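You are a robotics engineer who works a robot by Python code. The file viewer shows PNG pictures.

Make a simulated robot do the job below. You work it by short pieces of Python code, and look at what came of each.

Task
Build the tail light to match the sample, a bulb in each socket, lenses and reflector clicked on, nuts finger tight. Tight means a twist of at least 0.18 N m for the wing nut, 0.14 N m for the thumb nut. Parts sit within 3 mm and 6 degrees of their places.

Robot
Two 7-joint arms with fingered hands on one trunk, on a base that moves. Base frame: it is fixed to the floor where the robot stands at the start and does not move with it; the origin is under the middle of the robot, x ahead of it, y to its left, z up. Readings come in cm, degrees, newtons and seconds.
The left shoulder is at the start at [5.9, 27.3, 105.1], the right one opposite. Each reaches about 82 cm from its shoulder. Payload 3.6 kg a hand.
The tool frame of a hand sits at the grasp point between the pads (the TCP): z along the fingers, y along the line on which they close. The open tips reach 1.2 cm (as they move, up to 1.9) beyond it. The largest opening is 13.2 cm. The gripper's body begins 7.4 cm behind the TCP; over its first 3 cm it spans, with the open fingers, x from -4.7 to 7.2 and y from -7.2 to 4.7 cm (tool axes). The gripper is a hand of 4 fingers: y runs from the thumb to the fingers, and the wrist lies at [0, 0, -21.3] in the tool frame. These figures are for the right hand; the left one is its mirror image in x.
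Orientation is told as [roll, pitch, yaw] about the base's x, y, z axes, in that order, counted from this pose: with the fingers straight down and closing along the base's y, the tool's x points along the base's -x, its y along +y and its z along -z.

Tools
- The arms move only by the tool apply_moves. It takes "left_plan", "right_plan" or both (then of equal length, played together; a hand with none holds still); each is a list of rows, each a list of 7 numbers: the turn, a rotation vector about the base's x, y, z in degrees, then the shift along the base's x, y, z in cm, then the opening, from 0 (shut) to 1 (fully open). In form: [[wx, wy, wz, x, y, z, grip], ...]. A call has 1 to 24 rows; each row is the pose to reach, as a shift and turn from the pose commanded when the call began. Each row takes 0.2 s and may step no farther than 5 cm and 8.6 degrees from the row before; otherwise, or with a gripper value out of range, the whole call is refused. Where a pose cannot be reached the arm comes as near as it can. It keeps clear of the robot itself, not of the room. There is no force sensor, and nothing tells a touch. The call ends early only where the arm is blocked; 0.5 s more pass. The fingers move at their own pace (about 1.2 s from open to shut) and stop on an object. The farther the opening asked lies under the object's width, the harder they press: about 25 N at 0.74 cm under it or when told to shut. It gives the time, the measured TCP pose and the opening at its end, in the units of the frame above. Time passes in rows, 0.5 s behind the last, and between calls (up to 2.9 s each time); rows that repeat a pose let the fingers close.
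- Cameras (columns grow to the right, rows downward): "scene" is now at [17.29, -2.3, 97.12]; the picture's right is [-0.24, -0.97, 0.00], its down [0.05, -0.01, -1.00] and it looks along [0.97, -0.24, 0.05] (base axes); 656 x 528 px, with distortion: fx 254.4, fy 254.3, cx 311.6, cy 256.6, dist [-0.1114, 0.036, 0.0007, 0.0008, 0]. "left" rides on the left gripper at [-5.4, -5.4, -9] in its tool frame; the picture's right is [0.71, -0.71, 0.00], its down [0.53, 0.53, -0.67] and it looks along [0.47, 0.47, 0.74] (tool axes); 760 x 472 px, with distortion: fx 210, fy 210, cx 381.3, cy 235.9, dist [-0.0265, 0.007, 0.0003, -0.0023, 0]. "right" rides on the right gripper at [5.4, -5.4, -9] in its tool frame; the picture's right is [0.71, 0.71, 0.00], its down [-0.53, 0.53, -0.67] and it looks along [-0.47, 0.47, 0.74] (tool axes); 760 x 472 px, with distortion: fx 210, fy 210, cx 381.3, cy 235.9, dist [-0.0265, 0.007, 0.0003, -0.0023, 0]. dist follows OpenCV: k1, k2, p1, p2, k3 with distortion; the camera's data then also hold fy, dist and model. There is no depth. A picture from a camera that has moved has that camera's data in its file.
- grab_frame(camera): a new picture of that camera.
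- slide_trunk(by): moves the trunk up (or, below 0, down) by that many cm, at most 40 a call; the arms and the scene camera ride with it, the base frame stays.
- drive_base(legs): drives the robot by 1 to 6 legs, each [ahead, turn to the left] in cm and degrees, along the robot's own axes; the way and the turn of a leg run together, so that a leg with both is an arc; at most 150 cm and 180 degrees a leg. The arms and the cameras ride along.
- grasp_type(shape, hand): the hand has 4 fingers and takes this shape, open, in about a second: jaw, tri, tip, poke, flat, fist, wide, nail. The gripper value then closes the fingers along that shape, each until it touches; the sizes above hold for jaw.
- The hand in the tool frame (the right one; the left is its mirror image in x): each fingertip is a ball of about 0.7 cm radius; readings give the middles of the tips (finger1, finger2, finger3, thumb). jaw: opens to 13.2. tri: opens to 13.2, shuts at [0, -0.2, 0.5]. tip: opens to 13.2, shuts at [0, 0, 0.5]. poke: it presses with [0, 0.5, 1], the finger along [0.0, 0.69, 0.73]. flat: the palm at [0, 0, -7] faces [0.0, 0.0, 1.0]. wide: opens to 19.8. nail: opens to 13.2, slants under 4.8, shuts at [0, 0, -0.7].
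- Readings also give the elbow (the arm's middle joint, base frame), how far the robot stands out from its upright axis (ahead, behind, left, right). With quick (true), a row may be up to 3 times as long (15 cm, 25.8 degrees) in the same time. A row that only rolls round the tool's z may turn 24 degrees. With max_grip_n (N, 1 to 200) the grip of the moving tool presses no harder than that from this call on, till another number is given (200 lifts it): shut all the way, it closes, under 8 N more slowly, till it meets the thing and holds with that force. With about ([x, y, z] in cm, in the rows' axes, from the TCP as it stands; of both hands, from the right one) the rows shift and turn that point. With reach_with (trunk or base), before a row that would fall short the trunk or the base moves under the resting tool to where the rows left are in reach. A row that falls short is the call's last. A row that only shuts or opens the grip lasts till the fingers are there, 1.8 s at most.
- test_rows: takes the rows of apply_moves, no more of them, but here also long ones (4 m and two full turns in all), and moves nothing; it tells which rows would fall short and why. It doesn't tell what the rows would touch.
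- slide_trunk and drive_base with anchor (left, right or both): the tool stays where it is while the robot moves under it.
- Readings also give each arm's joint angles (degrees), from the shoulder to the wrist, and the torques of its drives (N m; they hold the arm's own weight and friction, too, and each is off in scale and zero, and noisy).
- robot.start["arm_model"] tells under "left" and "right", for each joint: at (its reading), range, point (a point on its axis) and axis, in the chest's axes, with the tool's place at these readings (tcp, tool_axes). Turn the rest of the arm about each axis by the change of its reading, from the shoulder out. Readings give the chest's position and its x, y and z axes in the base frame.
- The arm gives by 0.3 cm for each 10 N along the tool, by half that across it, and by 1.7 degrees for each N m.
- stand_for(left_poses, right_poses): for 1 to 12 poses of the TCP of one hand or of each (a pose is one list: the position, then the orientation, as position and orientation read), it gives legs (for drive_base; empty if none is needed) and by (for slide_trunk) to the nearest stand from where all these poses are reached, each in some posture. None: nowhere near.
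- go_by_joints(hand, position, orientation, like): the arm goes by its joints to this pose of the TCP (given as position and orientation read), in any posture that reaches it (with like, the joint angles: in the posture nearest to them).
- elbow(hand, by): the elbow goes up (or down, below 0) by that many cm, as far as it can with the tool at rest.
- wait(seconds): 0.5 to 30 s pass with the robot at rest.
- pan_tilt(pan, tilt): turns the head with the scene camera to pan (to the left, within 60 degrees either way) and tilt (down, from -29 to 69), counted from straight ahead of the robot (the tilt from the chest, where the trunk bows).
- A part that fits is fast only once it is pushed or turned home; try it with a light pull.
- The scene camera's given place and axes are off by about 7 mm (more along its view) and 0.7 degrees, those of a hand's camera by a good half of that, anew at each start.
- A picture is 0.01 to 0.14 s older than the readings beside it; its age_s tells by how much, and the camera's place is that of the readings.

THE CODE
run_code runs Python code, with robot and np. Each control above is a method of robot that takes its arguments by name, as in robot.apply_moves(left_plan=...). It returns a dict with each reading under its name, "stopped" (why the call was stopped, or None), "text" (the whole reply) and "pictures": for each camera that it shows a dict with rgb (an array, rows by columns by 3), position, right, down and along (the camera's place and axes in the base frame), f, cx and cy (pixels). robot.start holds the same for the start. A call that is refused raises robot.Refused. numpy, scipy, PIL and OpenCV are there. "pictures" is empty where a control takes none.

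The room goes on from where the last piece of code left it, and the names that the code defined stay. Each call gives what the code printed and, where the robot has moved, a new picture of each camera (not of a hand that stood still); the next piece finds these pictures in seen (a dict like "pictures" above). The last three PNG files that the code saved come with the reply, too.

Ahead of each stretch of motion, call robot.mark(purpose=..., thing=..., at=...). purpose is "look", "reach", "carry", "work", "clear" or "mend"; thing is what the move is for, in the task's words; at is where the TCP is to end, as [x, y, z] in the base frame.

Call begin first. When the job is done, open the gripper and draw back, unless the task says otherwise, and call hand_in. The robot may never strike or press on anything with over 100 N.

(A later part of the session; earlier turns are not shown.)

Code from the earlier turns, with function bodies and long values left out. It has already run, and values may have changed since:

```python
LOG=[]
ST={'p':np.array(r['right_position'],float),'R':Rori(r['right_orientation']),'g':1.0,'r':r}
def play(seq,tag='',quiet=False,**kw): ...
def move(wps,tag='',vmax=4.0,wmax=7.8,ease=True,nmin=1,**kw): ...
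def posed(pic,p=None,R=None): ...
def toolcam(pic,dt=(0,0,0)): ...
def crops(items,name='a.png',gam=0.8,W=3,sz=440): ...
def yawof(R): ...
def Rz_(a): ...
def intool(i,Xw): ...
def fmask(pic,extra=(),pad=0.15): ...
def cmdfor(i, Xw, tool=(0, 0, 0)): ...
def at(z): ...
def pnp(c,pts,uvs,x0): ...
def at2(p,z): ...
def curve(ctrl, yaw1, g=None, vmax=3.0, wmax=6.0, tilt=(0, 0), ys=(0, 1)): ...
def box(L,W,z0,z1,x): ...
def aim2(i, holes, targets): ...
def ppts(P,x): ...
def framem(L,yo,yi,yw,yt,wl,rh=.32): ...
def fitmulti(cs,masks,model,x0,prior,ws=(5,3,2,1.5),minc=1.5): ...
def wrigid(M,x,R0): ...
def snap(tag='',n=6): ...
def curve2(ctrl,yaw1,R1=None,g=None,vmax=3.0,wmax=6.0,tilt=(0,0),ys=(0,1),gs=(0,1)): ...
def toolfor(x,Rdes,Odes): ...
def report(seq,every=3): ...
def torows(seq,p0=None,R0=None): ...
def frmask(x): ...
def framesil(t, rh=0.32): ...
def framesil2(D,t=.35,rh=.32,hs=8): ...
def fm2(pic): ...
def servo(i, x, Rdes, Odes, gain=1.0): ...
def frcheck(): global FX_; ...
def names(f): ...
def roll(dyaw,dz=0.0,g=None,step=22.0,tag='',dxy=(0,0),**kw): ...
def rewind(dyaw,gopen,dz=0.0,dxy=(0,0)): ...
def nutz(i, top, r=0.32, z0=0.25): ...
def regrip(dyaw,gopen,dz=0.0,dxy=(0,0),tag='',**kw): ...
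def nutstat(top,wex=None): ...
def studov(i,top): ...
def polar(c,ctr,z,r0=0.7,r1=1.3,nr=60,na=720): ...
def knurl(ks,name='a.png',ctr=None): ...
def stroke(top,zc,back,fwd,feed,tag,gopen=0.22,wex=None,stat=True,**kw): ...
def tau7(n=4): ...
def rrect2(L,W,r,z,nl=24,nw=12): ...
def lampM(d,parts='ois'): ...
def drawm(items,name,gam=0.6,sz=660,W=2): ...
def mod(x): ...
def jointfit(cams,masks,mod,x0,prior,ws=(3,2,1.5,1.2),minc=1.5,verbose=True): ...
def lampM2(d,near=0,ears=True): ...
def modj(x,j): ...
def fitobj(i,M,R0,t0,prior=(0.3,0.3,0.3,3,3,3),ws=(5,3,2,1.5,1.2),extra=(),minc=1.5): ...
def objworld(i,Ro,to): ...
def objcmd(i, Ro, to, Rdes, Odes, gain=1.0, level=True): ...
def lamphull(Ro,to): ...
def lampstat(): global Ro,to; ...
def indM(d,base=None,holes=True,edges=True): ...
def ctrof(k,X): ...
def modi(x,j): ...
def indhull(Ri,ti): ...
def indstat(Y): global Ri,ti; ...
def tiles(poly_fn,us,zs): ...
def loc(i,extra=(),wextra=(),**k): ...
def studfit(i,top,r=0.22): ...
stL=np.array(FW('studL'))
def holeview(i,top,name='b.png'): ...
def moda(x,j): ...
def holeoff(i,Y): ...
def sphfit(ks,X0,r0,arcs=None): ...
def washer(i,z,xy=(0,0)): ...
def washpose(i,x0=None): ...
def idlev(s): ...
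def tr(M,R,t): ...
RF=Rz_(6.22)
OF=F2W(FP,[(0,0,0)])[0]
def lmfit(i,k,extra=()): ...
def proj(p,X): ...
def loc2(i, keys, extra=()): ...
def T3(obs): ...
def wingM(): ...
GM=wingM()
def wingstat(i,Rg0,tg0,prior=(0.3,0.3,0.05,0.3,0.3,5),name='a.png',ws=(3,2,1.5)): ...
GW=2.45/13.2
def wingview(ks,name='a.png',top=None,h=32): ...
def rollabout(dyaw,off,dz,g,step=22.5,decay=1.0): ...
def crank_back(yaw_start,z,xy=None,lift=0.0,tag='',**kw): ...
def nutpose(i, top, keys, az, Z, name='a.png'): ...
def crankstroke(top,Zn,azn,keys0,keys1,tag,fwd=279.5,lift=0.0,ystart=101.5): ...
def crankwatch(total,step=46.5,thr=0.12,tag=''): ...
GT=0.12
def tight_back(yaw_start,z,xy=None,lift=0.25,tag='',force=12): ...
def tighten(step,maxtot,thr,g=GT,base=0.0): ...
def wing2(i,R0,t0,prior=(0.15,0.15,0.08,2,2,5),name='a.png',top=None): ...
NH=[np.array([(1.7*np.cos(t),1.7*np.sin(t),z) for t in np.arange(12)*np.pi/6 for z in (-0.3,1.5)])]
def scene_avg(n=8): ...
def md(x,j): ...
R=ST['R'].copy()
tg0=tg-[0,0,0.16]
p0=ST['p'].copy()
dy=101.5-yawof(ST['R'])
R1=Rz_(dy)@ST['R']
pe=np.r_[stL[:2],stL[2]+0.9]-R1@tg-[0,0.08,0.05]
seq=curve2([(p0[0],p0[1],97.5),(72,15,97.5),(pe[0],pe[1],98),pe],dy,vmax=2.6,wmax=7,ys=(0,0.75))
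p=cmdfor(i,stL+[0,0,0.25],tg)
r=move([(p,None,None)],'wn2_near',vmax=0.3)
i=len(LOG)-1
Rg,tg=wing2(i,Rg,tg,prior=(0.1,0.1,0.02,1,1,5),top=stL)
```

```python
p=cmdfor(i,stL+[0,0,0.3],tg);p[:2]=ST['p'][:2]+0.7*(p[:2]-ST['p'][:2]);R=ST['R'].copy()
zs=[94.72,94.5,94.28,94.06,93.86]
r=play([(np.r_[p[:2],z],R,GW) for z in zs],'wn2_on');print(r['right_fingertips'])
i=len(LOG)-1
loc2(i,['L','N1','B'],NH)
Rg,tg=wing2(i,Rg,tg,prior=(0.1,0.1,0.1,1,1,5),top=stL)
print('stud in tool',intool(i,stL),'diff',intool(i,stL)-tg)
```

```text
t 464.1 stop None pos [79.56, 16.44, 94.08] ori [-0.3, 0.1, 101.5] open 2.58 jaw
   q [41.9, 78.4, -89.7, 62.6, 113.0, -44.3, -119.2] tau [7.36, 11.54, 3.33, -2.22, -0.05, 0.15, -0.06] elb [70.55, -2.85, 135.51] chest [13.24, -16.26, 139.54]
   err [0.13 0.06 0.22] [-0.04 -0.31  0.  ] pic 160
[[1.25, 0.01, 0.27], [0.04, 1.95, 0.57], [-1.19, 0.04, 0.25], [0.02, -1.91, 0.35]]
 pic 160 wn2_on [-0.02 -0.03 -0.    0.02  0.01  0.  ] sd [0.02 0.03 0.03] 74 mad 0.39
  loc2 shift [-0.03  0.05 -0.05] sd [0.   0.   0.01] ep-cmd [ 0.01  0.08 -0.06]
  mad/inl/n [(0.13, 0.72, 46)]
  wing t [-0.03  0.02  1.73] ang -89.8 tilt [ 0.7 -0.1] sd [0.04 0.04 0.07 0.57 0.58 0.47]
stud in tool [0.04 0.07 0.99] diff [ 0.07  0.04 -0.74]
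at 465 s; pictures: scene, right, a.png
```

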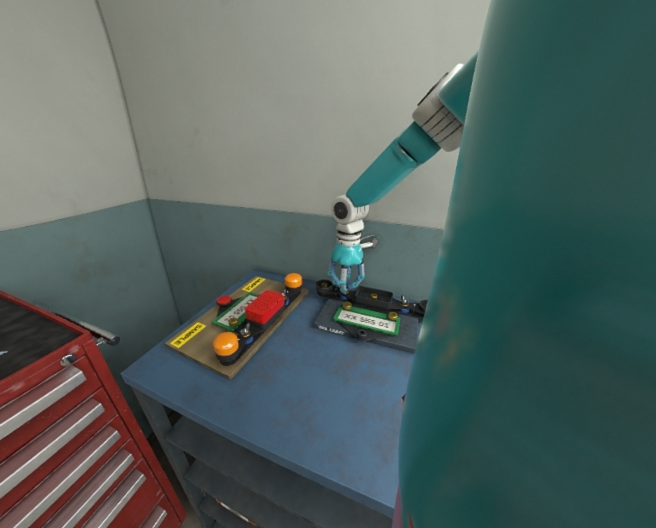

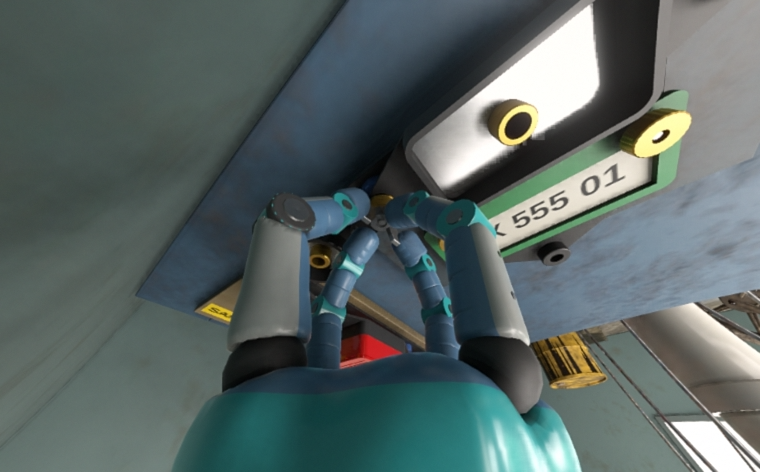

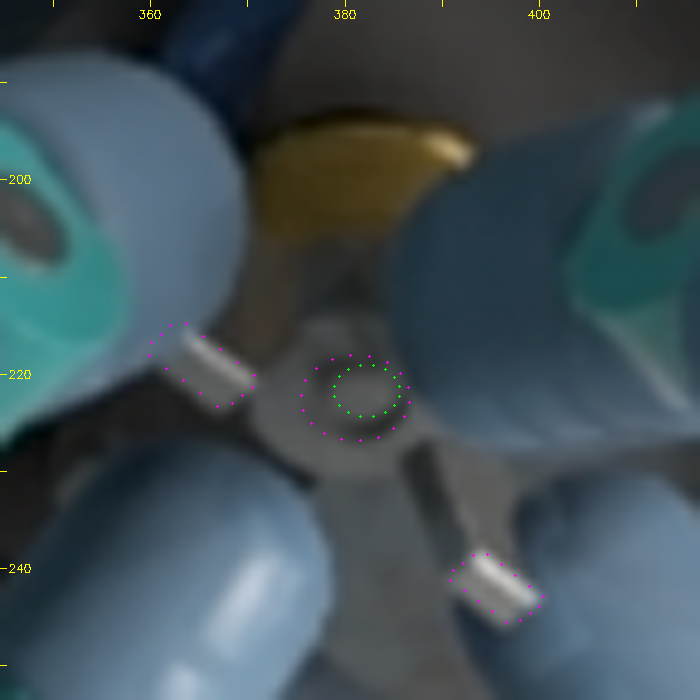

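```python
robot.mark(purpose='work',thing='second wing nut',at=[79.38,16.38,93.4])
pc=cmdfor(i,stL,(0,0,1.0));print(pc,ST['p'])
XYL=np.array([79.39,16.38])
r=play(roll(-279,dz=-0.10,g=GW,step=23.3,dxy=XYL-ST['p'][:2]),'wn2_s1');print(r['right_fingertips'])
i=len(LOG)-1
loc2(i,['L','N1','B'],NH)
Rg,tg=wing2(i,Rg,tg,prior=(0.1,0.1,0.1,1,1,8),top=stL)
print('stud in tool',intool(i,stL),'diff',intool(i,stL)-tg)
```

```text
[79.37 16.33 93.87] [79.43 16.38 93.86]
t 467.7 stop None pos [79.47, 16.13, 93.9] ori [0.2, 0.1, -177.9] open 2.31 jaw
   q [60.1, 75.3, -123.7, 62.1, 138.6, -35.1, 149.3] tau [8.87, 8.82, 1.43, -1.9, -0.08, -0.07, -0.02] elb [68.97, 0.88, 137.86] chest [13.1, -16.33, 139.33]
   err [ 0.08 -0.25  0.14] [-0.2  -0.11 -0.4 ] pic 161
[[2.03, 0.02, 0.43], [0.04, 1.95, 0.57], [-1.94, 0.06, 0.61], [-0.01, -1.91, 0.62]]
 pic 161 wn2_s1 [ 0.06  0.    0.04 -0.03  0.04 -0.  ] sd [0.02 0.05 0.04] 64 mad 0.64
  loc2 shift [-0.1  -0.06 -0.09] sd [0.01 0.   0.01] ep-cmd [ 0.   -0.13 -0.1 ]
  mad/inl/n [(0.53, 0.61, 36)]
  wing t [-0.02  0.    1.81] ang -90.4 tilt [0.8 2.8] sd [0.05 0.06 0.08 0.89 0.79 0.78]
stud in tool [-0.01 -0.17  0.84] diff [ 0.02 -0.17 -0.97]
at 468 s; pictures: scene, right, a.png
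```

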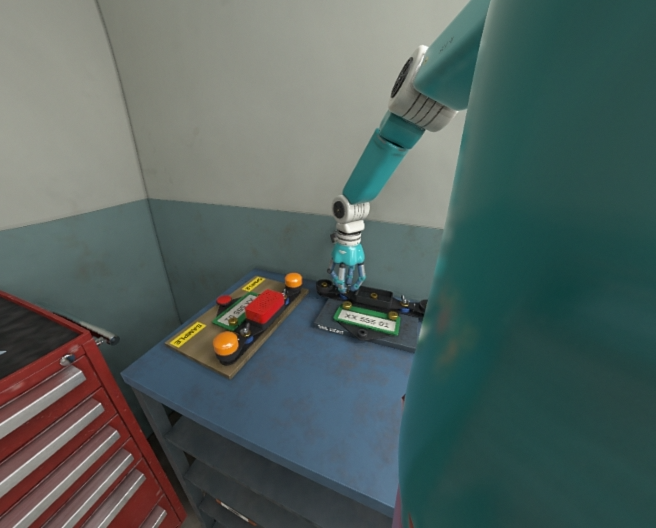

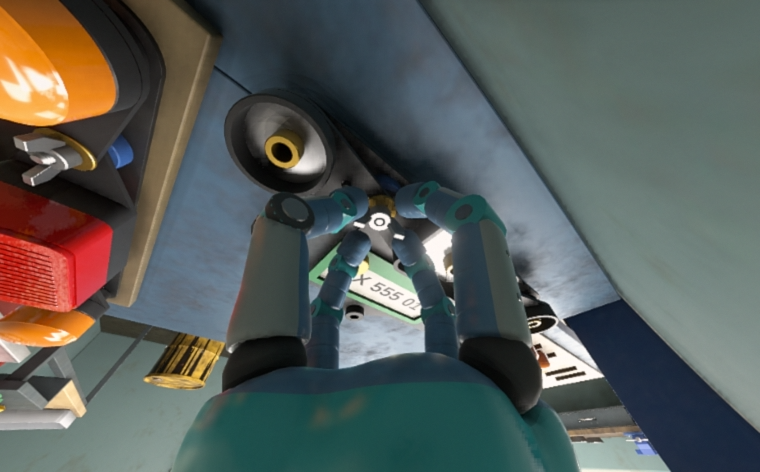

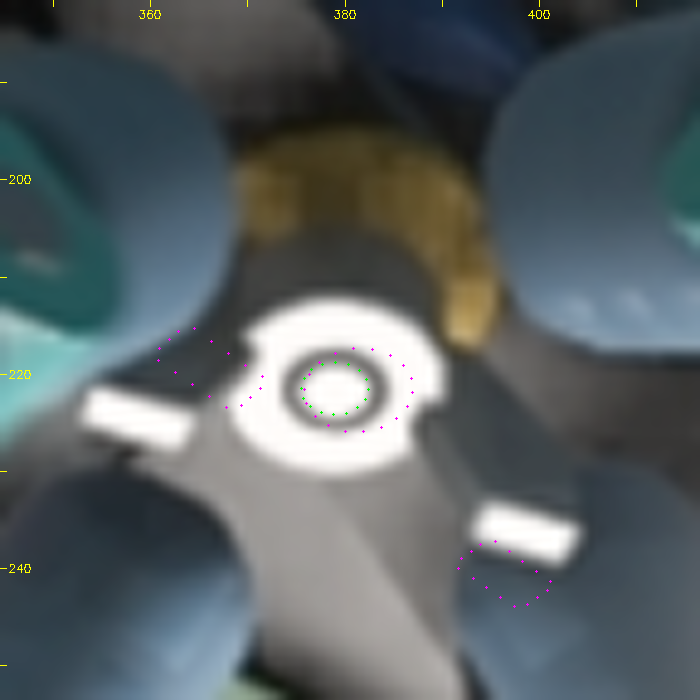

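```python
x=nutpose(161,stL,['B'],117,2.33)
azn=x[0];Zn=x[1]
```

```text
pic 161 wn2_s1 [ 0.06  0.    0.03 -0.02  0.03  0.  ] sd [0.02 0.05 0.04] 64 mad 0.61
  loc2 shift [-0.07 -0.07 -0.05] sd [0.01 0.01 0.02] ep-cmd [ 0.03 -0.14 -0.06]
  nut az 116.0 (finger 66.1 behind)  bottom Z 2.335 dxy [ 0.   -0.04] score 72 stud in tool [-0.03 -0.18  0.89]
at 468 s; pictures: a.png
```

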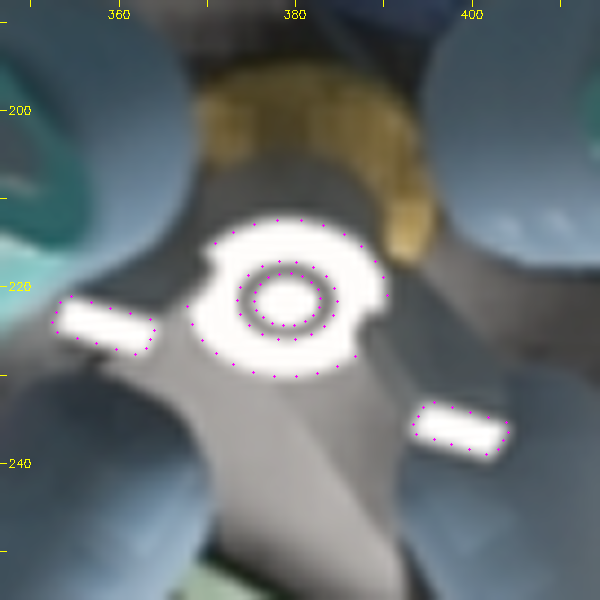

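```python
GC=0.16
XYL=np.array([79.36,16.43])
def stroke2(Zn,azn,tag,ystart=101.5,yend=-178.0,lift=0.0):
    r=crank_back(ystart,89.69+Zn+1.85,xy=XYL,lift=lift,tag=tag+'b',quiet=True)
    if r['stopped']: return None
    x0=nutpose(len(LOG)-1,stL,['L','N1'],azn,Zn,name=None)
    lag=(ystart-x0[0])%90
    if not 22<lag<70: print('unexpected lag');return None
    fwd=ystart-yend
    r=play(roll(-fwd,dz=-0.075*fwd/280,g=GC,step=23.4),tag,quiet=True)
    if r['stopped']: return None
    print('  tau7',r['right_joint torques'][6],'q7',r['right_joint angles'][6],'tips',r['right_fingertips'])
    az1=x0[0]-(fwd-(lag-24))
    x=nutpose(len(LOG)-1,stL,['B'],az1%180,Zn-0.075*fwd/280,name='a.png')
    return x0,x
o=stroke2(2.335,116,'wn2_s2',ystart=61)
if o:
    x=o[1]
    if abs((yawof(ST['R'])-x[0])%90-24)<7:
        o=stroke2(2.27,x[0],'wn2_s3')
```

```text
pic 162 wn2_s2b [0.   0.02 0.08 0.03 0.1  0.03] sd [0.04 0.03 0.04] 68 mad 0.17
  loc2 shift [ 0.01  0.01 -0.04] sd [0.   0.   0.01] ep-cmd [0.04 0.03 0.03]
  nut az 114.5 (finger 36.4 behind)  bottom Z 2.358 dxy [0.01 0.03] score 45 stud in tool [ 0.05 -0.01  1.09]
  tau7 0.0 q7 150.5 tips [[1.69, 0.07, 0.52], [0.05, 1.71, 0.49], [-1.72, -0.05, 0.54], [-0.05, -1.62, 0.47]]
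 pic 163 wn2_s2 [ 0.04 -0.01  0.06 -0.03  0.05  0.02] sd [0.02 0.05 0.04] 71 mad 0.50
  loc2 shift [-0.04 -0.07 -0.04] sd [0.01 0.01 0.02] ep-cmd [-0.01 -0.1   0.02]
  nut az 66.6 (finger 25.4 behind)  bottom Z 2.250 dxy [-0.   -0.09] score 60 stud in tool [ 0.04 -0.09  1.02]
 pic 164 wn2_s3b [ 0.02 -0.01  0.05 -0.08  0.05 -0.05] sd [0.02 0.03 0.03] 74 mad 0.31
  loc2 shift [-0.05  0.04 -0.08] sd [0.   0.   0.01] ep-cmd [-0.    0.07  0.  ]
  nut az 66.1 (finger 35.3 behind)  bottom Z 2.298 dxy [0.02 0.  ] score 57 stud in tool [ 0.08 -0.01  1.  ]
  tau7 0.01 q7 151.6 tips [[1.69, 0.07, 0.52], [0.05, 1.71, 0.49], [-1.72, -0.05, 0.54], [-0.02, -1.79, 0.61]]
 pic 165 wn2_s3 [ 0.05 -0.02  0.05 -0.02  0.05  0.03] sd [0.02 0.05 0.04] 71 mad 0.60
  loc2 shift [-0.05 -0.09 -0.05] sd [0.01 0.01 0.02] ep-cmd [ 0.02 -0.13  0.03]
  nut az 156.2 (finger 25.8 behind)  bottom Z 2.168 dxy [-0.01 -0.09] score 56 stud in tool [ 0.01 -0.12  0.96]
at 490 s; pictures: scene, right, a.png
```

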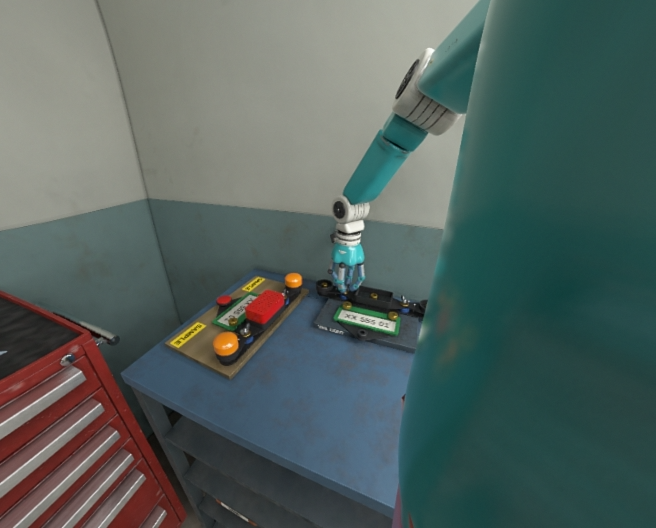

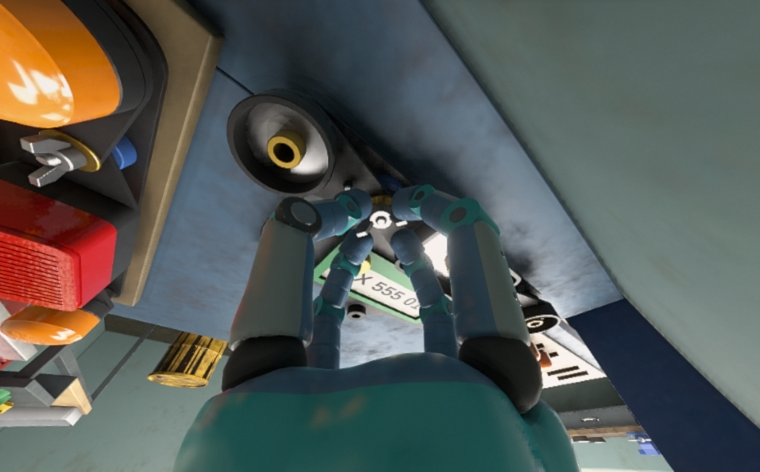

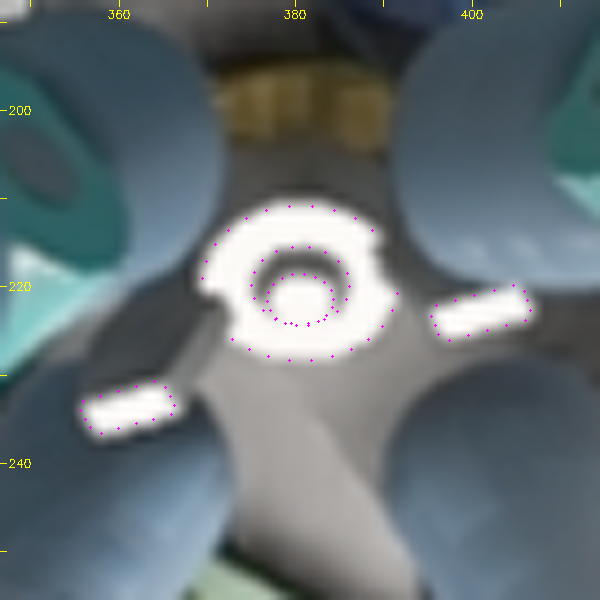

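```python
Zn=2.22
for k in (4,5,6):
    x=o[1]
    if abs((yawof(ST['R'])-x[0])%90-25)>7 or abs(ST['r']['right_joint torques'][6])>0.1: print('check');break
    o=stroke2(Zn,x[0],'wn2_s%d'%k,lift=0.0 if k==4 else 0.2)
    if not o: break
    Zn-=0.075
print(Zn)
```

```text
pic 166 wn2_s4b [ 0.03 -0.03  0.05 -0.04  0.06 -0.02] sd [0.02 0.03 0.04] 75 mad 0.41
  loc2 shift [-0.04  0.04 -0.07] sd [0.   0.   0.01] ep-cmd [-0.01  0.03 -0.02]
  nut az 156.1 (finger 35.3 behind)  bottom Z 2.249 dxy [0.03 0.  ] score 51 stud in tool [ 0.05 -0.02  0.93]
  tau7 0.0 q7 150.8 tips [[1.74, 0.01, 0.53], [0.04, 1.71, 0.45], [-1.74, -0.02, 0.51], [0.0, -1.64, 0.49]]
 pic 167 wn2_s4 [-0.01 -0.05  0.01  0.03 -0.    0.08] sd [0.02 0.05 0.04] 72 mad 0.53
  loc2 shift [-0.08 -0.03 -0.02] sd [0.01 0.   0.01] ep-cmd [-0.05 -0.16  0.02]
  nut az 67.0 (finger 24.8 behind)  bottom Z 2.098 dxy [-0.02 -0.09] score 56 stud in tool [ 0.08 -0.14  0.89]
 pic 168 wn2_s5b [ 0.01  0.04 -0.    0.03 -0.   -0.04] sd [0.02 0.03 0.04] 73 mad 0.35
  loc2 shift [-0.06  0.03 -0.06] sd [0.   0.   0.01] ep-cmd [-0.04  0.08  0.06]
  nut az 63.9 (finger 37.9 behind)  bottom Z 2.111 dxy [-0.03  0.04] score 33 stud in tool [ 0.1  -0.04  0.93]
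  tau7 0.03 q7 152.3 tips [[1.63, -0.01, 0.48], [-0.03, 1.76, 0.5], [-1.68, -0.06, 0.56], [-0.04, -1.71, 0.6]]
 pic 169 wn2_s5 [ 0.09 -0.02  0.06 -0.04  0.05  0.03] sd [0.02 0.05 0.04] 69 mad 0.53
  loc2 shift [-0.02 -0.07 -0.04] sd [0.01 0.01 0.02] ep-cmd [ 0.01 -0.1   0.03]
  nut az 155.3 (finger 26.7 behind)  bottom Z 2.021 dxy [-0.01 -0.09] score 49 stud in tool [ 0.01 -0.08  0.83]
 pic 170 wn2_s6b [ 0.05 -0.    0.05 -0.1   0.05 -0.07] sd [0.02 0.03 0.03] 74 mad 0.29
  loc2 shift [-0.04  0.03 -0.06] sd [0.   0.   0.01] ep-cmd [-0.02  0.03  0.03]
  nut az 155.0 (finger 36.4 behind)  bottom Z 2.019 dxy [-0.02  0.03] score 72 stud in tool [ 0.05 -0.03  0.83]
  tau7 -0.05 q7 151.6 tips [[1.63, -0.01, 0.48], [-0.03, 1.76, 0.5], [-1.68, -0.06, 0.56], [-0.01, -1.62, 0.63]]
 pic 171 wn2_s6 [ 0.02 -0.01  0.07 -0.05  0.06  0.  ] sd [0.02 0.05 0.04] 70 mad 0.60
  loc2 shift [-0.05 -0.11 -0.05] sd [0.01 0.01 0.02] ep-cmd [-0.04 -0.14  0.05]
  nut az 67.4 (finger 24.9 behind)  bottom Z 1.953 dxy [ 0.   -0.07] score 53 stud in tool [ 0.06 -0.12  0.77]
1.9949999999999999
at 512 s; pictures: scene, a.png
```

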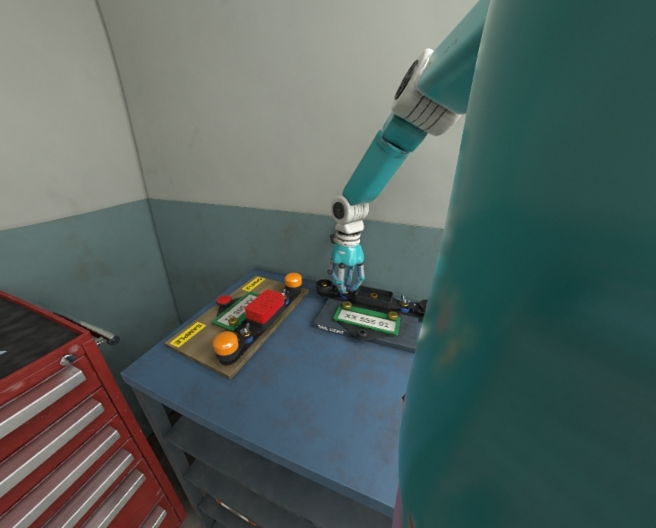

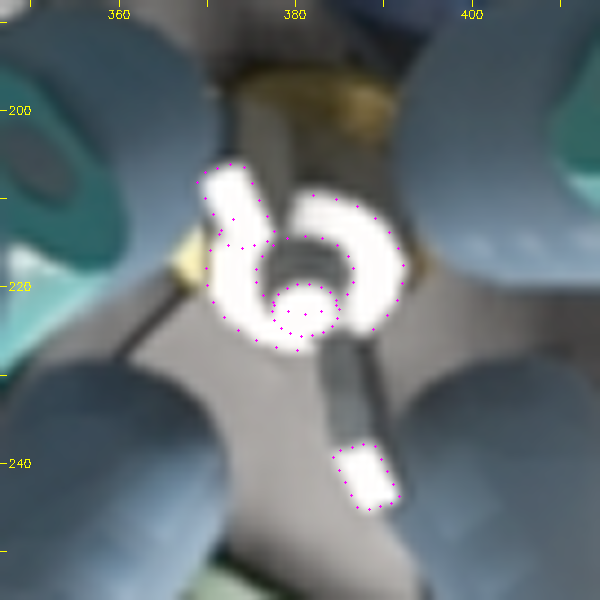

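```python
r=tight_back(101.5,89.69+1.96+1.82,xy=XYL,tag='wn2_t0',force=15,lift=0.15);print(r['right_fingertips'])
def st(d,g=GT):
    r=play(roll(-d,dz=-0.1*d/360,g=g,step=23.4),quiet=True)
    print('yaw',r['right_orientation'][2],'cmd',round(yawof(ST['R']),1),'tau',r['right_joint torques'],'tips',r['right_fingertips'])
    return r['right_joint torques'][6]
tot=0;t=0
for d in (140,46.5,46.5,46.5):
    if t>0.08:
        break
    t=st(d);tot+=d
while t<0.24 and tot<279:
    d=min(15,279.5-tot);t=st(d);tot+=d
snap('wn2_t1')
crops([(LOG[-2],(381,222),45,[]),(LOG[-1],(381,222),45,[])],'b.png',W=2,sz=660,gam=0.7)
```

```text
t 515.0 stop None pos [79.36, 16.35, 93.61] ori [0.0, 0.0, 101.5] open 1.6 jaw
   q [37.4, 77.5, -82.1, 61.4, 109.2, -46.5, -118.8] tau [7.63, 11.74, 3.22, -1.27, -0.05, -0.05, 0.01] elb [70.21, -3.31, 134.12] chest [13.12, -16.28, 139.55]
   err [ 0.   -0.08  0.14] [ 0.  0. -0.] pic 172
[[1.46, -0.02, 0.52], [0.03, 1.45, 0.49], [-1.31, 0.03, 0.56], [0.01, -1.37, 0.48]]
yaw -38.5 cmd -38.5 tau [7.11, 10.21, 2.64, -1.58, 0.21, -0.18, 0.0] tips [[1.46, -0.02, 0.52], [0.03, 1.45, 0.49], [-1.5, -0.05, 0.51], [-0.01, -1.51, 0.57]]
yaw -85.2 cmd -85.0 tau [7.57, 9.88, 2.76, -1.42, 0.45, -0.39, 0.13] tips [[1.45, 0.0, 0.62], [0.03, 1.45, 0.49], [-1.5, -0.05, 0.51], [-0.01, -1.51, 0.57]]
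yaw -99.8 cmd -100.0 tau [8.19, 9.19, 2.45, -1.84, 0.38, -0.11, 0.18] tips [[1.45, 0.0, 0.62], [0.03, 1.45, 0.49], [-1.54, -0.02, 0.58], [-0.01, -1.51, 0.57]]
yaw -114.9 cmd -115.0 tau [8.91, 9.33, 2.6, -2.08, 0.24, -0.05, 0.25] tips [[1.57, 0.05, 0.42], [0.03, 1.45, 0.49], [-1.54, -0.02, 0.58], [-0.01, -1.51, 0.57]]
at 519 s; pictures: scene, right, b.png
```

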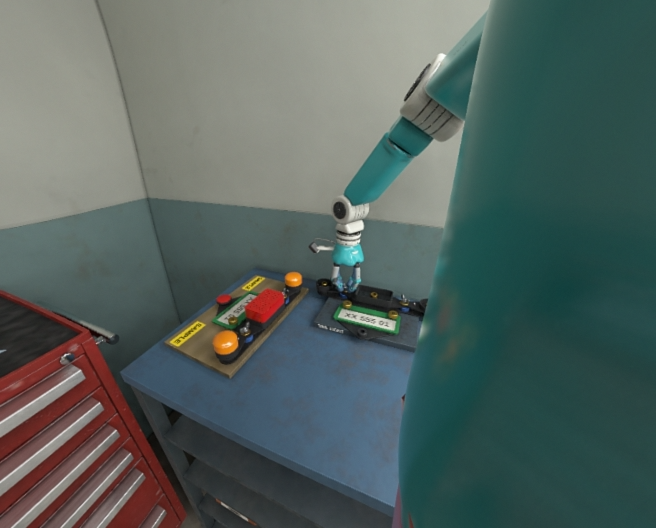

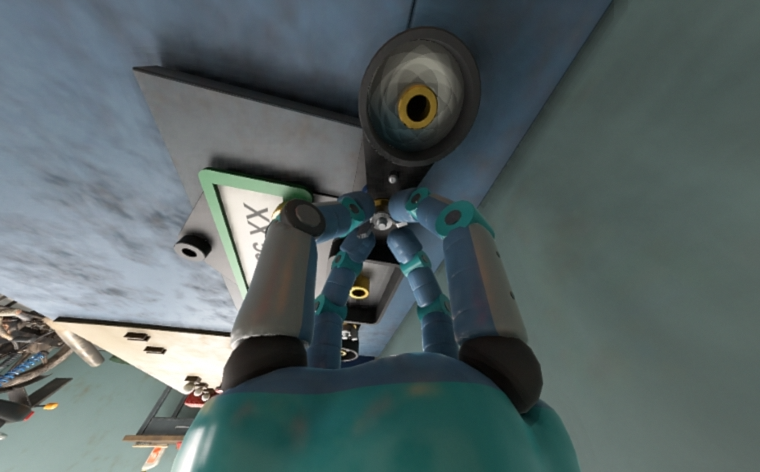

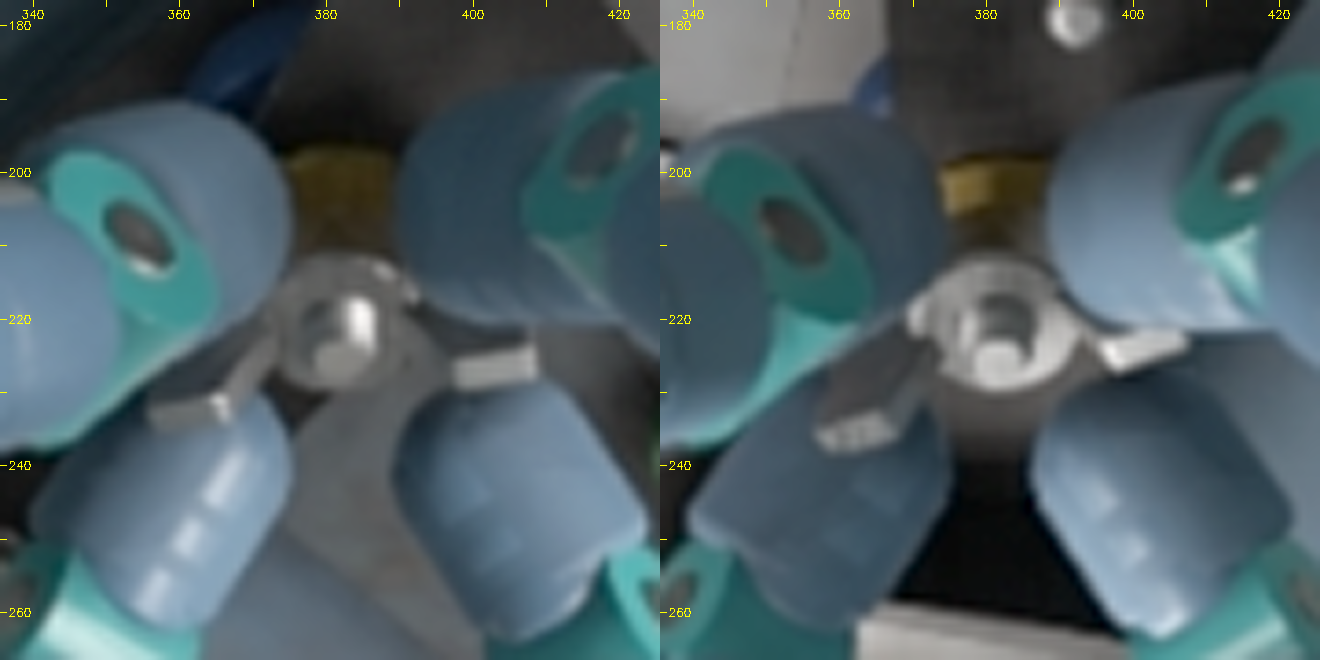

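```python
t=st(8)
snap('wn2_t2')
x=nutpose(len(LOG)-1,stL,['B'],(yawof(ST['R'])-24)%180,1.88)
```

```text
yaw -122.6 cmd -123.0 tau [8.93, 10.67, 2.48, -2.71, 0.1, 0.16, 0.27] tips [[1.53, -0.05, 0.54], [0.03, 1.45, 0.49], [-1.55, 0.0, 0.47], [-0.01, -1.51, 0.57]]
 pic 174 wn2_t2 [ 0.01 -0.12  0.03 -0.13 -0.03 -0.04] sd [0.02 0.02 0.03] 89 mad 0.34
  loc2 shift [-0.08  0.01 -0.01] sd [0.   0.   0.01] ep-cmd [-0.04 -0.11 -0.05]
  nut az 33.3 (finger 24.1 behind)  bottom Z 1.820 dxy [-0.06 -0.14] score 44 stud in tool [0.11 0.   0.55]
at 524 s; pictures: scene, right, a.png
```

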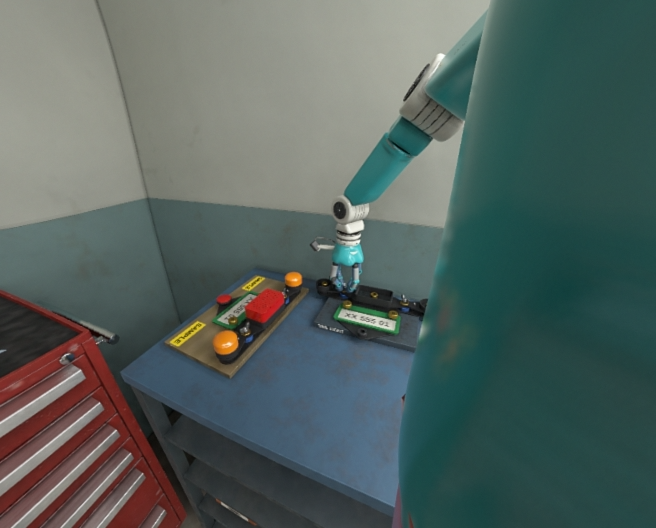

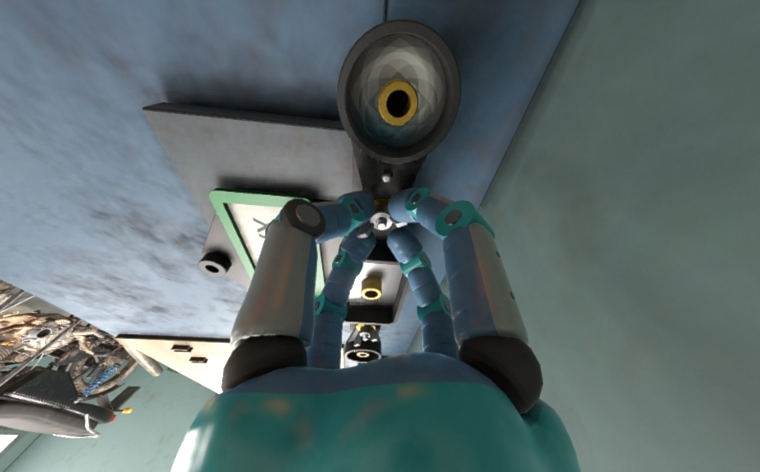

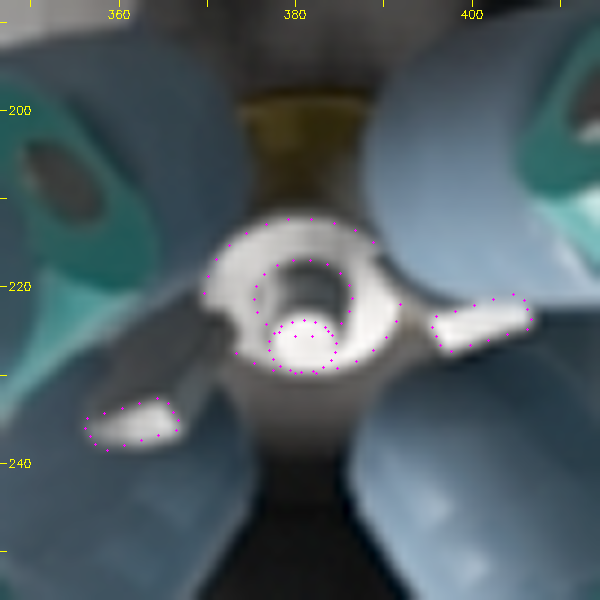

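```python
def views(X,n=12,minc=0.45):
    X=np.array(X,float);cand=[]
    for k in range(len(LOG)):
        try:
            c=posed(LOG[k]);D=X-c['position'];L=np.linalg.norm(D);cz=D@c['along']/L
            if cz>minc:
                uv=proj(c,X).ravel()
                if 10<uv[0]<750 and 10<uv[1]<462 and not fmask(LOG[k])[int(uv[1]),int(uv[0])]: cand.append((round(float(L),1),k,LOG[k].get('tag'),uv.round().tolist(),round(float(np.degrees(np.arcsin(-D[2]/L))))))
        except Exception as e: pass
    cand.sort(key=lambda a:a[0]);return cand[:n]
cand=views([56,-50,90],16)
for c in cand: print(c)
```

```text
(9.3, 14, 'sp2_grip', [345.0, 154.0], 67)
(12.5, 13, 'sp2_hover', [341.0, 137.0], 71)
(15.3, 15, 'sp2_lift', [357.0, 115.0], 77)
(20.4, 4, 'partsB', [297.0, 205.0], 50)
(25.6, 46, 'frame_lift2', [466.0, 279.0], 33)
(31.7, 3, 'partsA', [81.0, 156.0], 34)
(58.1, 102, 'indA_seat', [159.0, 366.0], 12)
(58.3, 98, 'indA_over', [159.0, 346.0], 14)
(58.3, 101, 'indA_in', [163.0, 360.0], 13)
(58.5, 100, 'indA_near2', [166.0, 356.0], 13)
(58.6, 99, 'indA_near', [164.0, 352.0], 14)
(60.3, 80, 'th2_rel', [33.0, 335.0], 12)
(61.3, 141, 'wn1_t0', [30.0, 344.0], 11)
(62.1, 73, 'th2_on', [593.0, 373.0], 10)
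(62.3, 72, 'th2_over', [585.0, 361.0], 12)
(71.9, 55, 'th1_on', [649.0, 375.0], 9)
at 524 s; pictures: none, as the robot has not moved
```

```python
crops([(LOG[k],ctrof(k,[56.5,-50.5,89.5]),h,[]) for k,h in ((14,150),(13,120),(15,110),(4,80),(46,70),(3,70))],'a.png',W=3,sz=660,gam=0.8)
for k in (70,71,114,115,116,105,106,5,6,7,42,43):
    print(k,LOG[k].get('tag'),ctrof(k,[56,-50,90]).round(),posed(LOG[k])['position'].round(1))
```

```text
70 th2_hover [312. 235.] [ 54.5 -63.4 103.4]
71 th2_grip [288. 277.] [ 55.2 -63.2  98.7]
114 w2_hover [427. 316.] [ 71.7 -64.1 100.2]
115 w2_pinch [432. 348.] [ 71.6 -64.1  97.2]
116 w2_lift [426. 313.] [ 71.7 -64.1 100.6]
105 w1_low [ 327. -229.] [ 53.6 -47.6  97.9]
106 w1_pinch [ 324. -266.] [ 53.7 -47.6  97.2]
5 sp1_hover [287. 249.] [ 55.3 -36.4 101.2]
6 sp1_grip [277. 277.] [ 55.2 -36.5  98.6]
7 sp1_lift [303. 213.] [ 55.3 -36.5 105.7]
42 frame_hover [425. 303.] [ 78.1 -56.  102.8]
43 frame_down [434. 355.] [ 78.2 -56.1  97.2]
at 524 s; pictures: a.png
```

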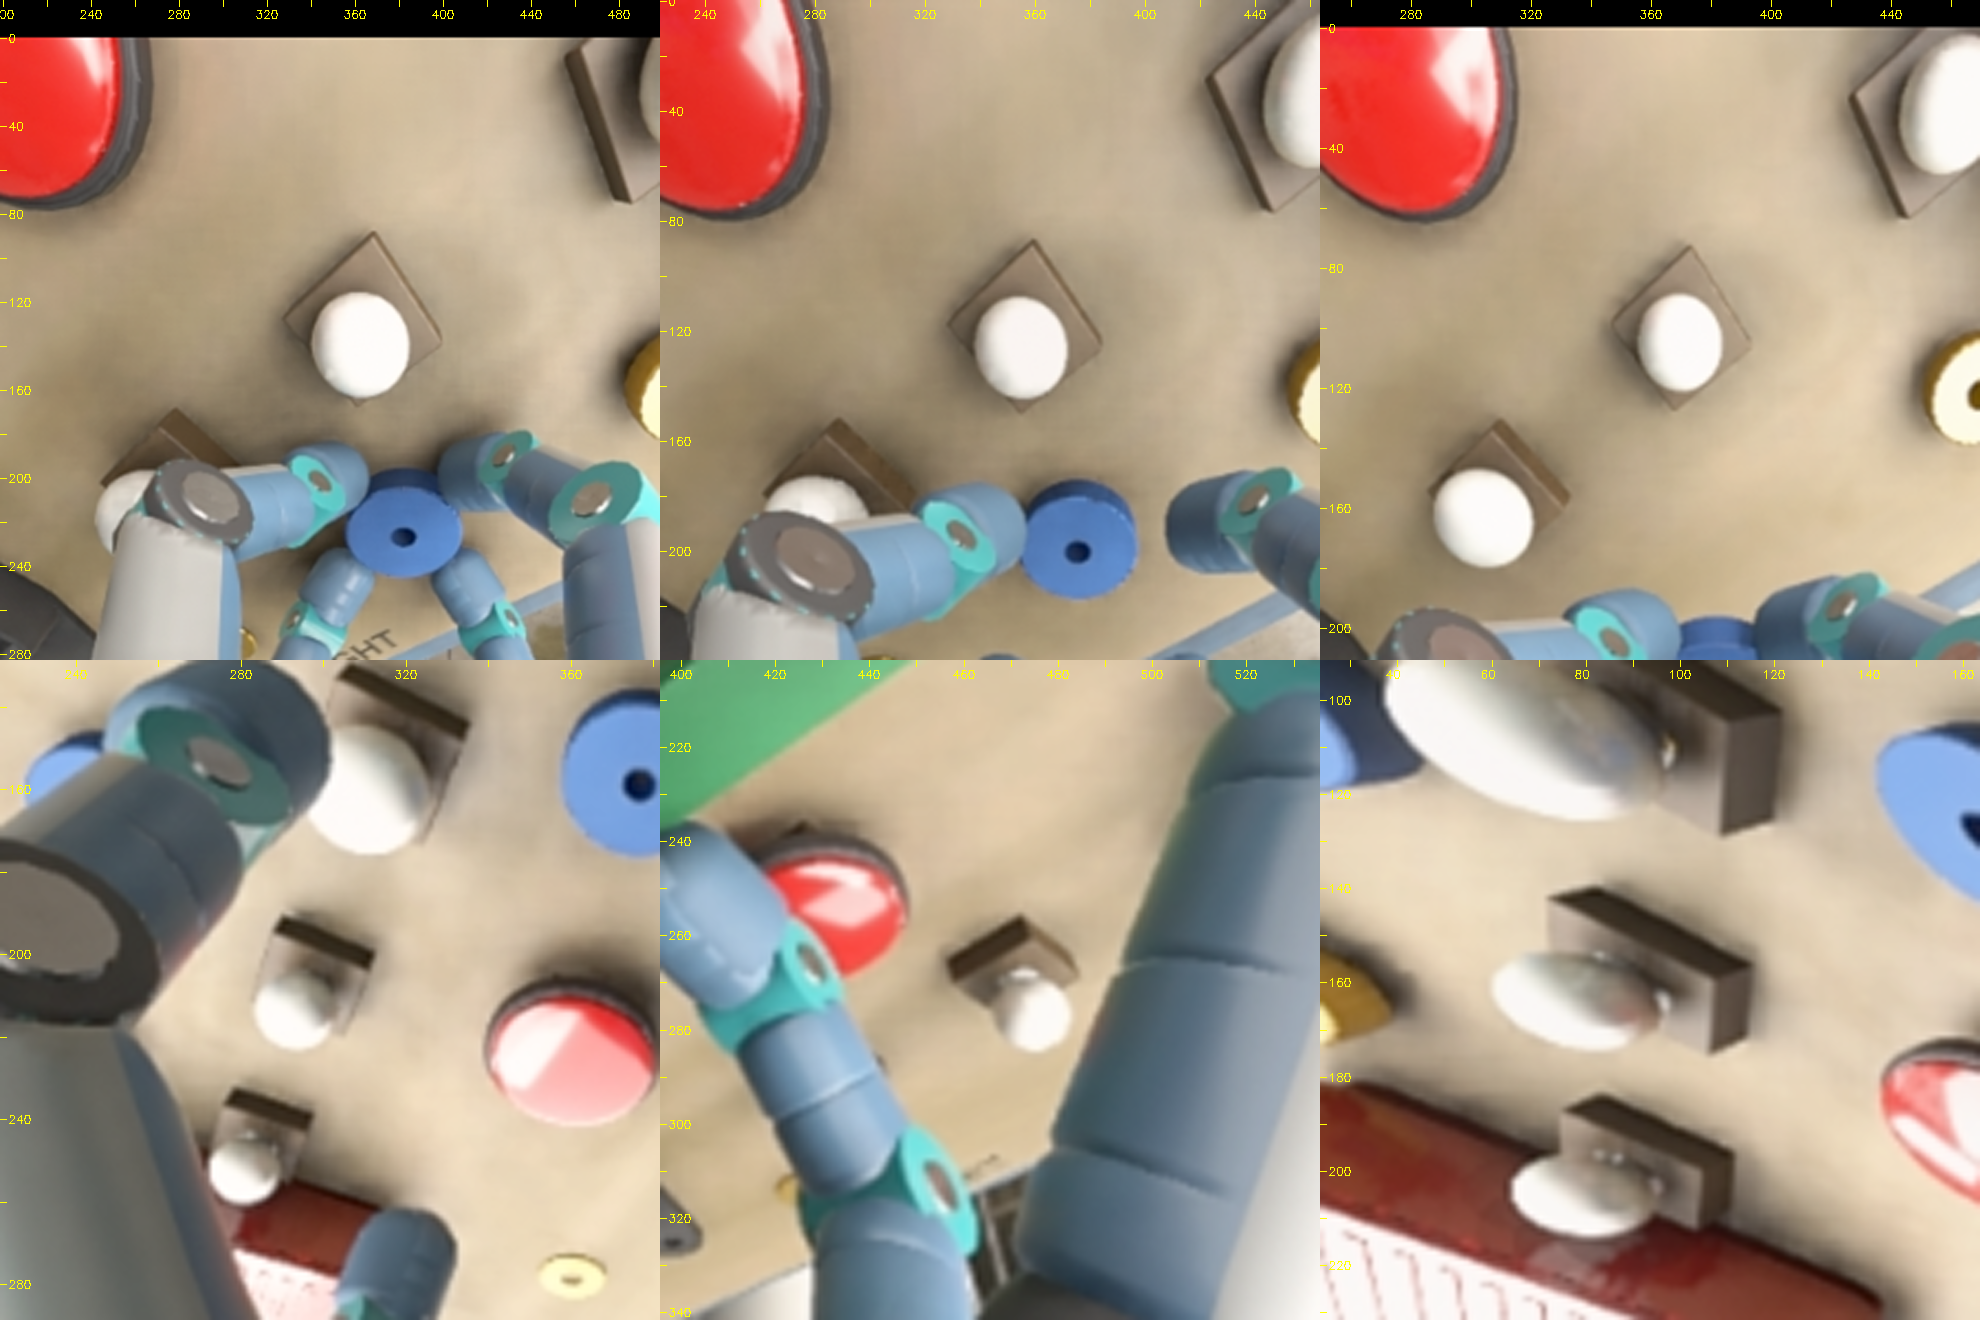

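```python
BB=np.array([55.4,-45.13,90.47])
p0=ST['p'].copy();R0=ST['R'].copy();g0=ST['g']
pre=[(p0+[0,0,0.1],Rz_(6)@R0,0.2),(p0+[0,0,0.8],Rz_(10)@R0,0.25),(p0+[0,0,2.2],Rz_(16)@R0,0.27)]
ST['p'],ST['R'],ST['g']=pre[-1]
dy=(51.2-yawof(ST['R']))%360
seq=curve2([(p0[0]-2,p0[1],100),(56,8,100),(54,-35,100),(BB[0],BB[1],98),(BB[0],BB[1],94.3)],dy,g=0.28,vmax=3.8,wmax=8.3)
ST['p'],ST['R'],ST['g']=p0,R0,g0
report(pre+seq,3)
```

```text
rows 27 test True maxstep [ 7.  6.  3.  9. 16.  6.  6.] wall [42.7 48.2] ikerr 0.01
[[  51.   77. -107.   61.  125.  -39.   95.    0.   70.   -1.  136.]
 [  54.   81. -107.   68.  121.  -41.   85.    0.   70.   -2.  138.]
 [  60.   91. -111.   91.  103.  -36.   82.    0.   71.   -5.  143.]
 [  60.  101. -117.  117.   73.  -32.   89.    0.   72.  -10.  145.]
 [  51.  108. -122.  133.   38.  -30.  100.    0.   72.  -14.  147.]
 [  36.  107. -131.  141.   -8.  -34.  118.    0.   72.  -15.  146.]
 [  17.   96. -138.  137.  -45.  -49.  127.    0.   73.  -15.  141.]
 [  -1.   80. -141.  123.  -58.  -66.  119.    0.   72.  -19.  132.]
 [  -8.   69. -143.  110.  -59.  -72.  103.    0.   70.  -21.  127.]
 [  -8.   66. -144.  107.  -58.  -73.   94.    0.   69.  -22.  126.]]
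at 527 s; pictures: scene
```

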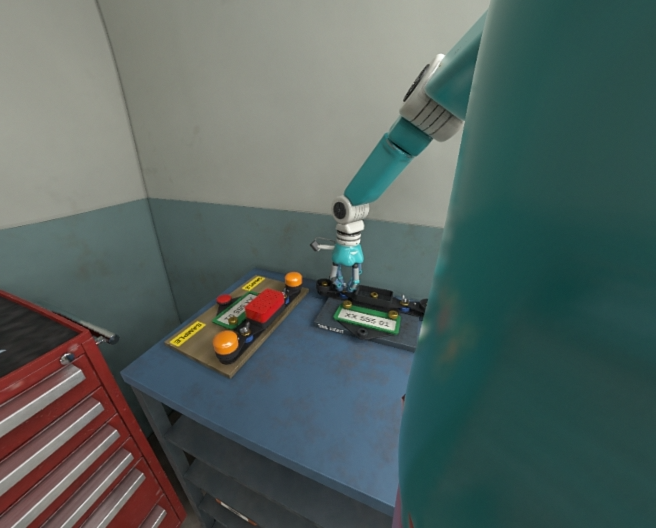

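```python
robot.mark(purpose='clear',thing='second wing nut',at=[float(v) for v in pre[-1][0].round(1)])
r=play(pre,'wn2_rel',max_grip_n=5,quiet=True)
robot.mark(purpose='reach',thing='big bulb',at=[55.4,-45.1,91.0])
r=play(seq,'bb_hover')
i=len(LOG)-1
x=sphfit([i,15,4],BB,1.09);print(x)
x1=sphfit([i],x[:3],x[3]);print(x1)
x=sphfit([i,15,4],BB,1.09)
```

```text
t 533.1 stop None pos [55.48, -45.23, 94.46] ori [0.1, -0.1, 51.1] open 3.6 jaw
   q [-20.7, 74.0, -124.7, 107.3, -63.6, -62.8, 87.6] tau [-6.17, 9.3, -4.54, 1.93, 0.07, 0.03, -0.08] elb [69.73, -24.97, 130.29] chest [13.26, -16.3, 139.2]
   err [ 0.08 -0.1   0.16] [ 0.14  0.02 -0.1 ] pic 176
  mad/inl/n [(0.26, 0.9, 20), (0.12, 1.0, 25), (0.14, 0.79, 14)]
[ 55.4  -45.12  90.53   1.09]
  mad/inl/n [(0.08, 1.0, 20)]
[ 55.39 -45.1   90.55   1.09]
  mad/inl/n [(0.26, 0.9, 20), (0.12, 1.0, 25), (0.14, 0.79, 14)]
at 533 s; pictures: scene, right, a.png
```

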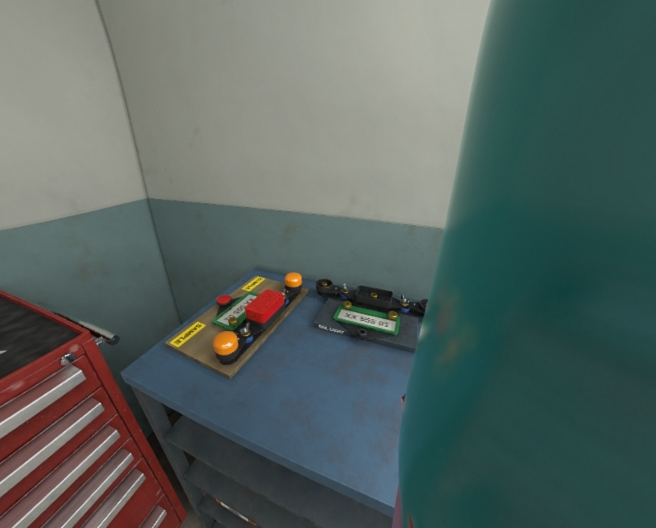

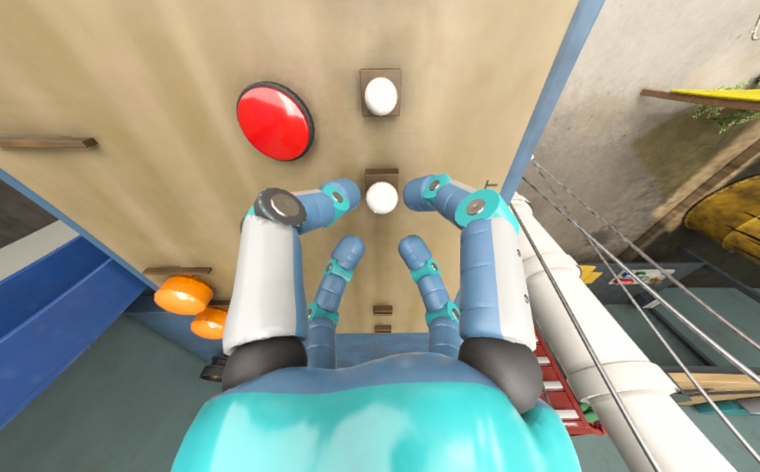

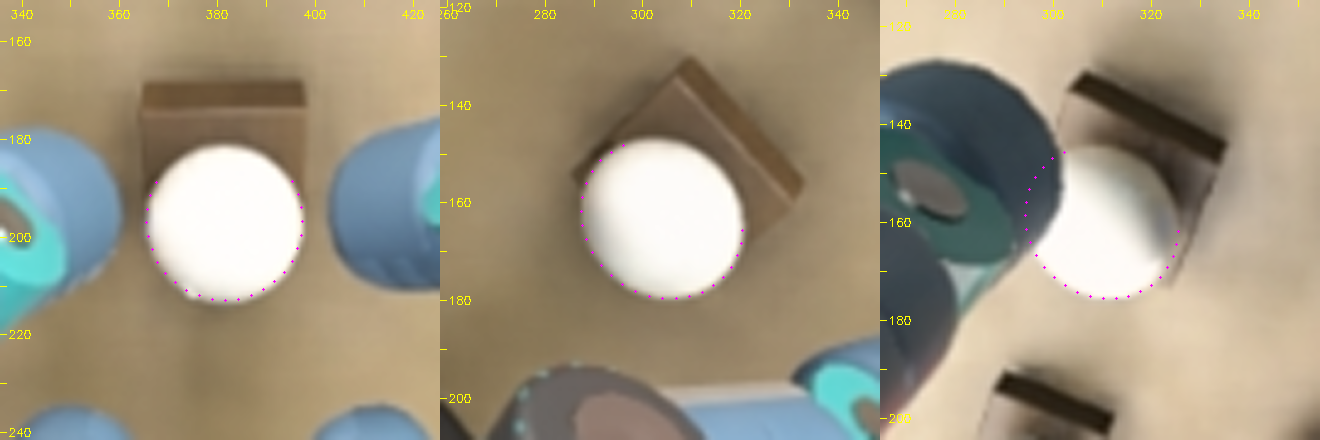

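```python
BB=np.array([55.40,-45.11,90.53])
print(LOG[i]['ep']-LOG[i]['cp0'])
p=cmdfor(i,BB,(0,0,0.45));p[2]=90.95;print(p)
r=move([(p,None,0.22)],'bb_low',vmax=1.2);print(r['right_fingertips'])
def sphtool(i,t0,r0,prior=(0.3,0.3,0.3,0.01),a0=0,a1=360,name=None,pad=-0.1,extra=()):
    c=toolcam(LOG[i])
    def md(x,j):
        X=x[:3];d=X-c['position'];L=np.linalg.norm(d);d/=L
        u=np.cross(d,[0,0,-1.]);u/=np.linalg.norm(u);v=np.cross(u,d)
        a=np.radians(np.arange(a0,a1,8));rr=x[3]*np.sqrt(1-(x[3]/L)**2);cc=X-d*x[3]**2/L
        return cc+rr*(np.outer(np.cos(a),u)+np.outer(np.sin(a),v)),-np.outer(np.sin(a),u)+np.outer(np.cos(a),v)
    x,sd=jointfit([c],[fmask(LOG[i],pad=pad)],md,np.r_[t0,r0],prior,ws=(5,3,2,1.5))
    print('  globe in tool',x.round(3),'sd',sd.round(3))
    if name: crops([(LOG[i],(381,222),50,[proj(c,md(x,0)[0])]+[proj(c,e) for e in extra])],name,W=1,sz=700,gam=0.9)
    return x[:3],md(x,0)[0]
tb,_=sphtool(len(LOG)-1,[0,0,0.45],1.09,name='a.png')
print(intool(len(LOG)-1,BB))
```

```text
[ 0.04 -0.03 -0.03]
[ 55.36 -45.08  90.95]
t 534.4 stop None pos [55.39, -45.32, 91.34] ori [0.1, -0.1, 51.1] open 2.76 jaw
   q [-20.3, 70.2, -122.4, 102.2, -61.2, -60.1, 88.7] tau [-6.62, 9.91, -4.5, 2.34, 0.11, -0.04, -0.06] elb [69.11, -25.47, 128.46] chest [13.26, -16.3, 139.2]
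   err [ 0.03 -0.24  0.39] [ 0.14  0.02 -0.1 ] pic 177
[[2.02, 0.03, 0.52], [0.0, 2.08, 0.52], [-2.02, -0.05, 0.62], [-0.07, -2.2, 0.52]]
  mad/inl/n [(0.11, 0.94, 36)]
  globe in tool [0.03 0.03 0.44 1.09] sd [0.05 0.05 0.08 0.01]
[-0.04  0.04  0.53]
at 534 s; pictures: scene, right, a.png
```

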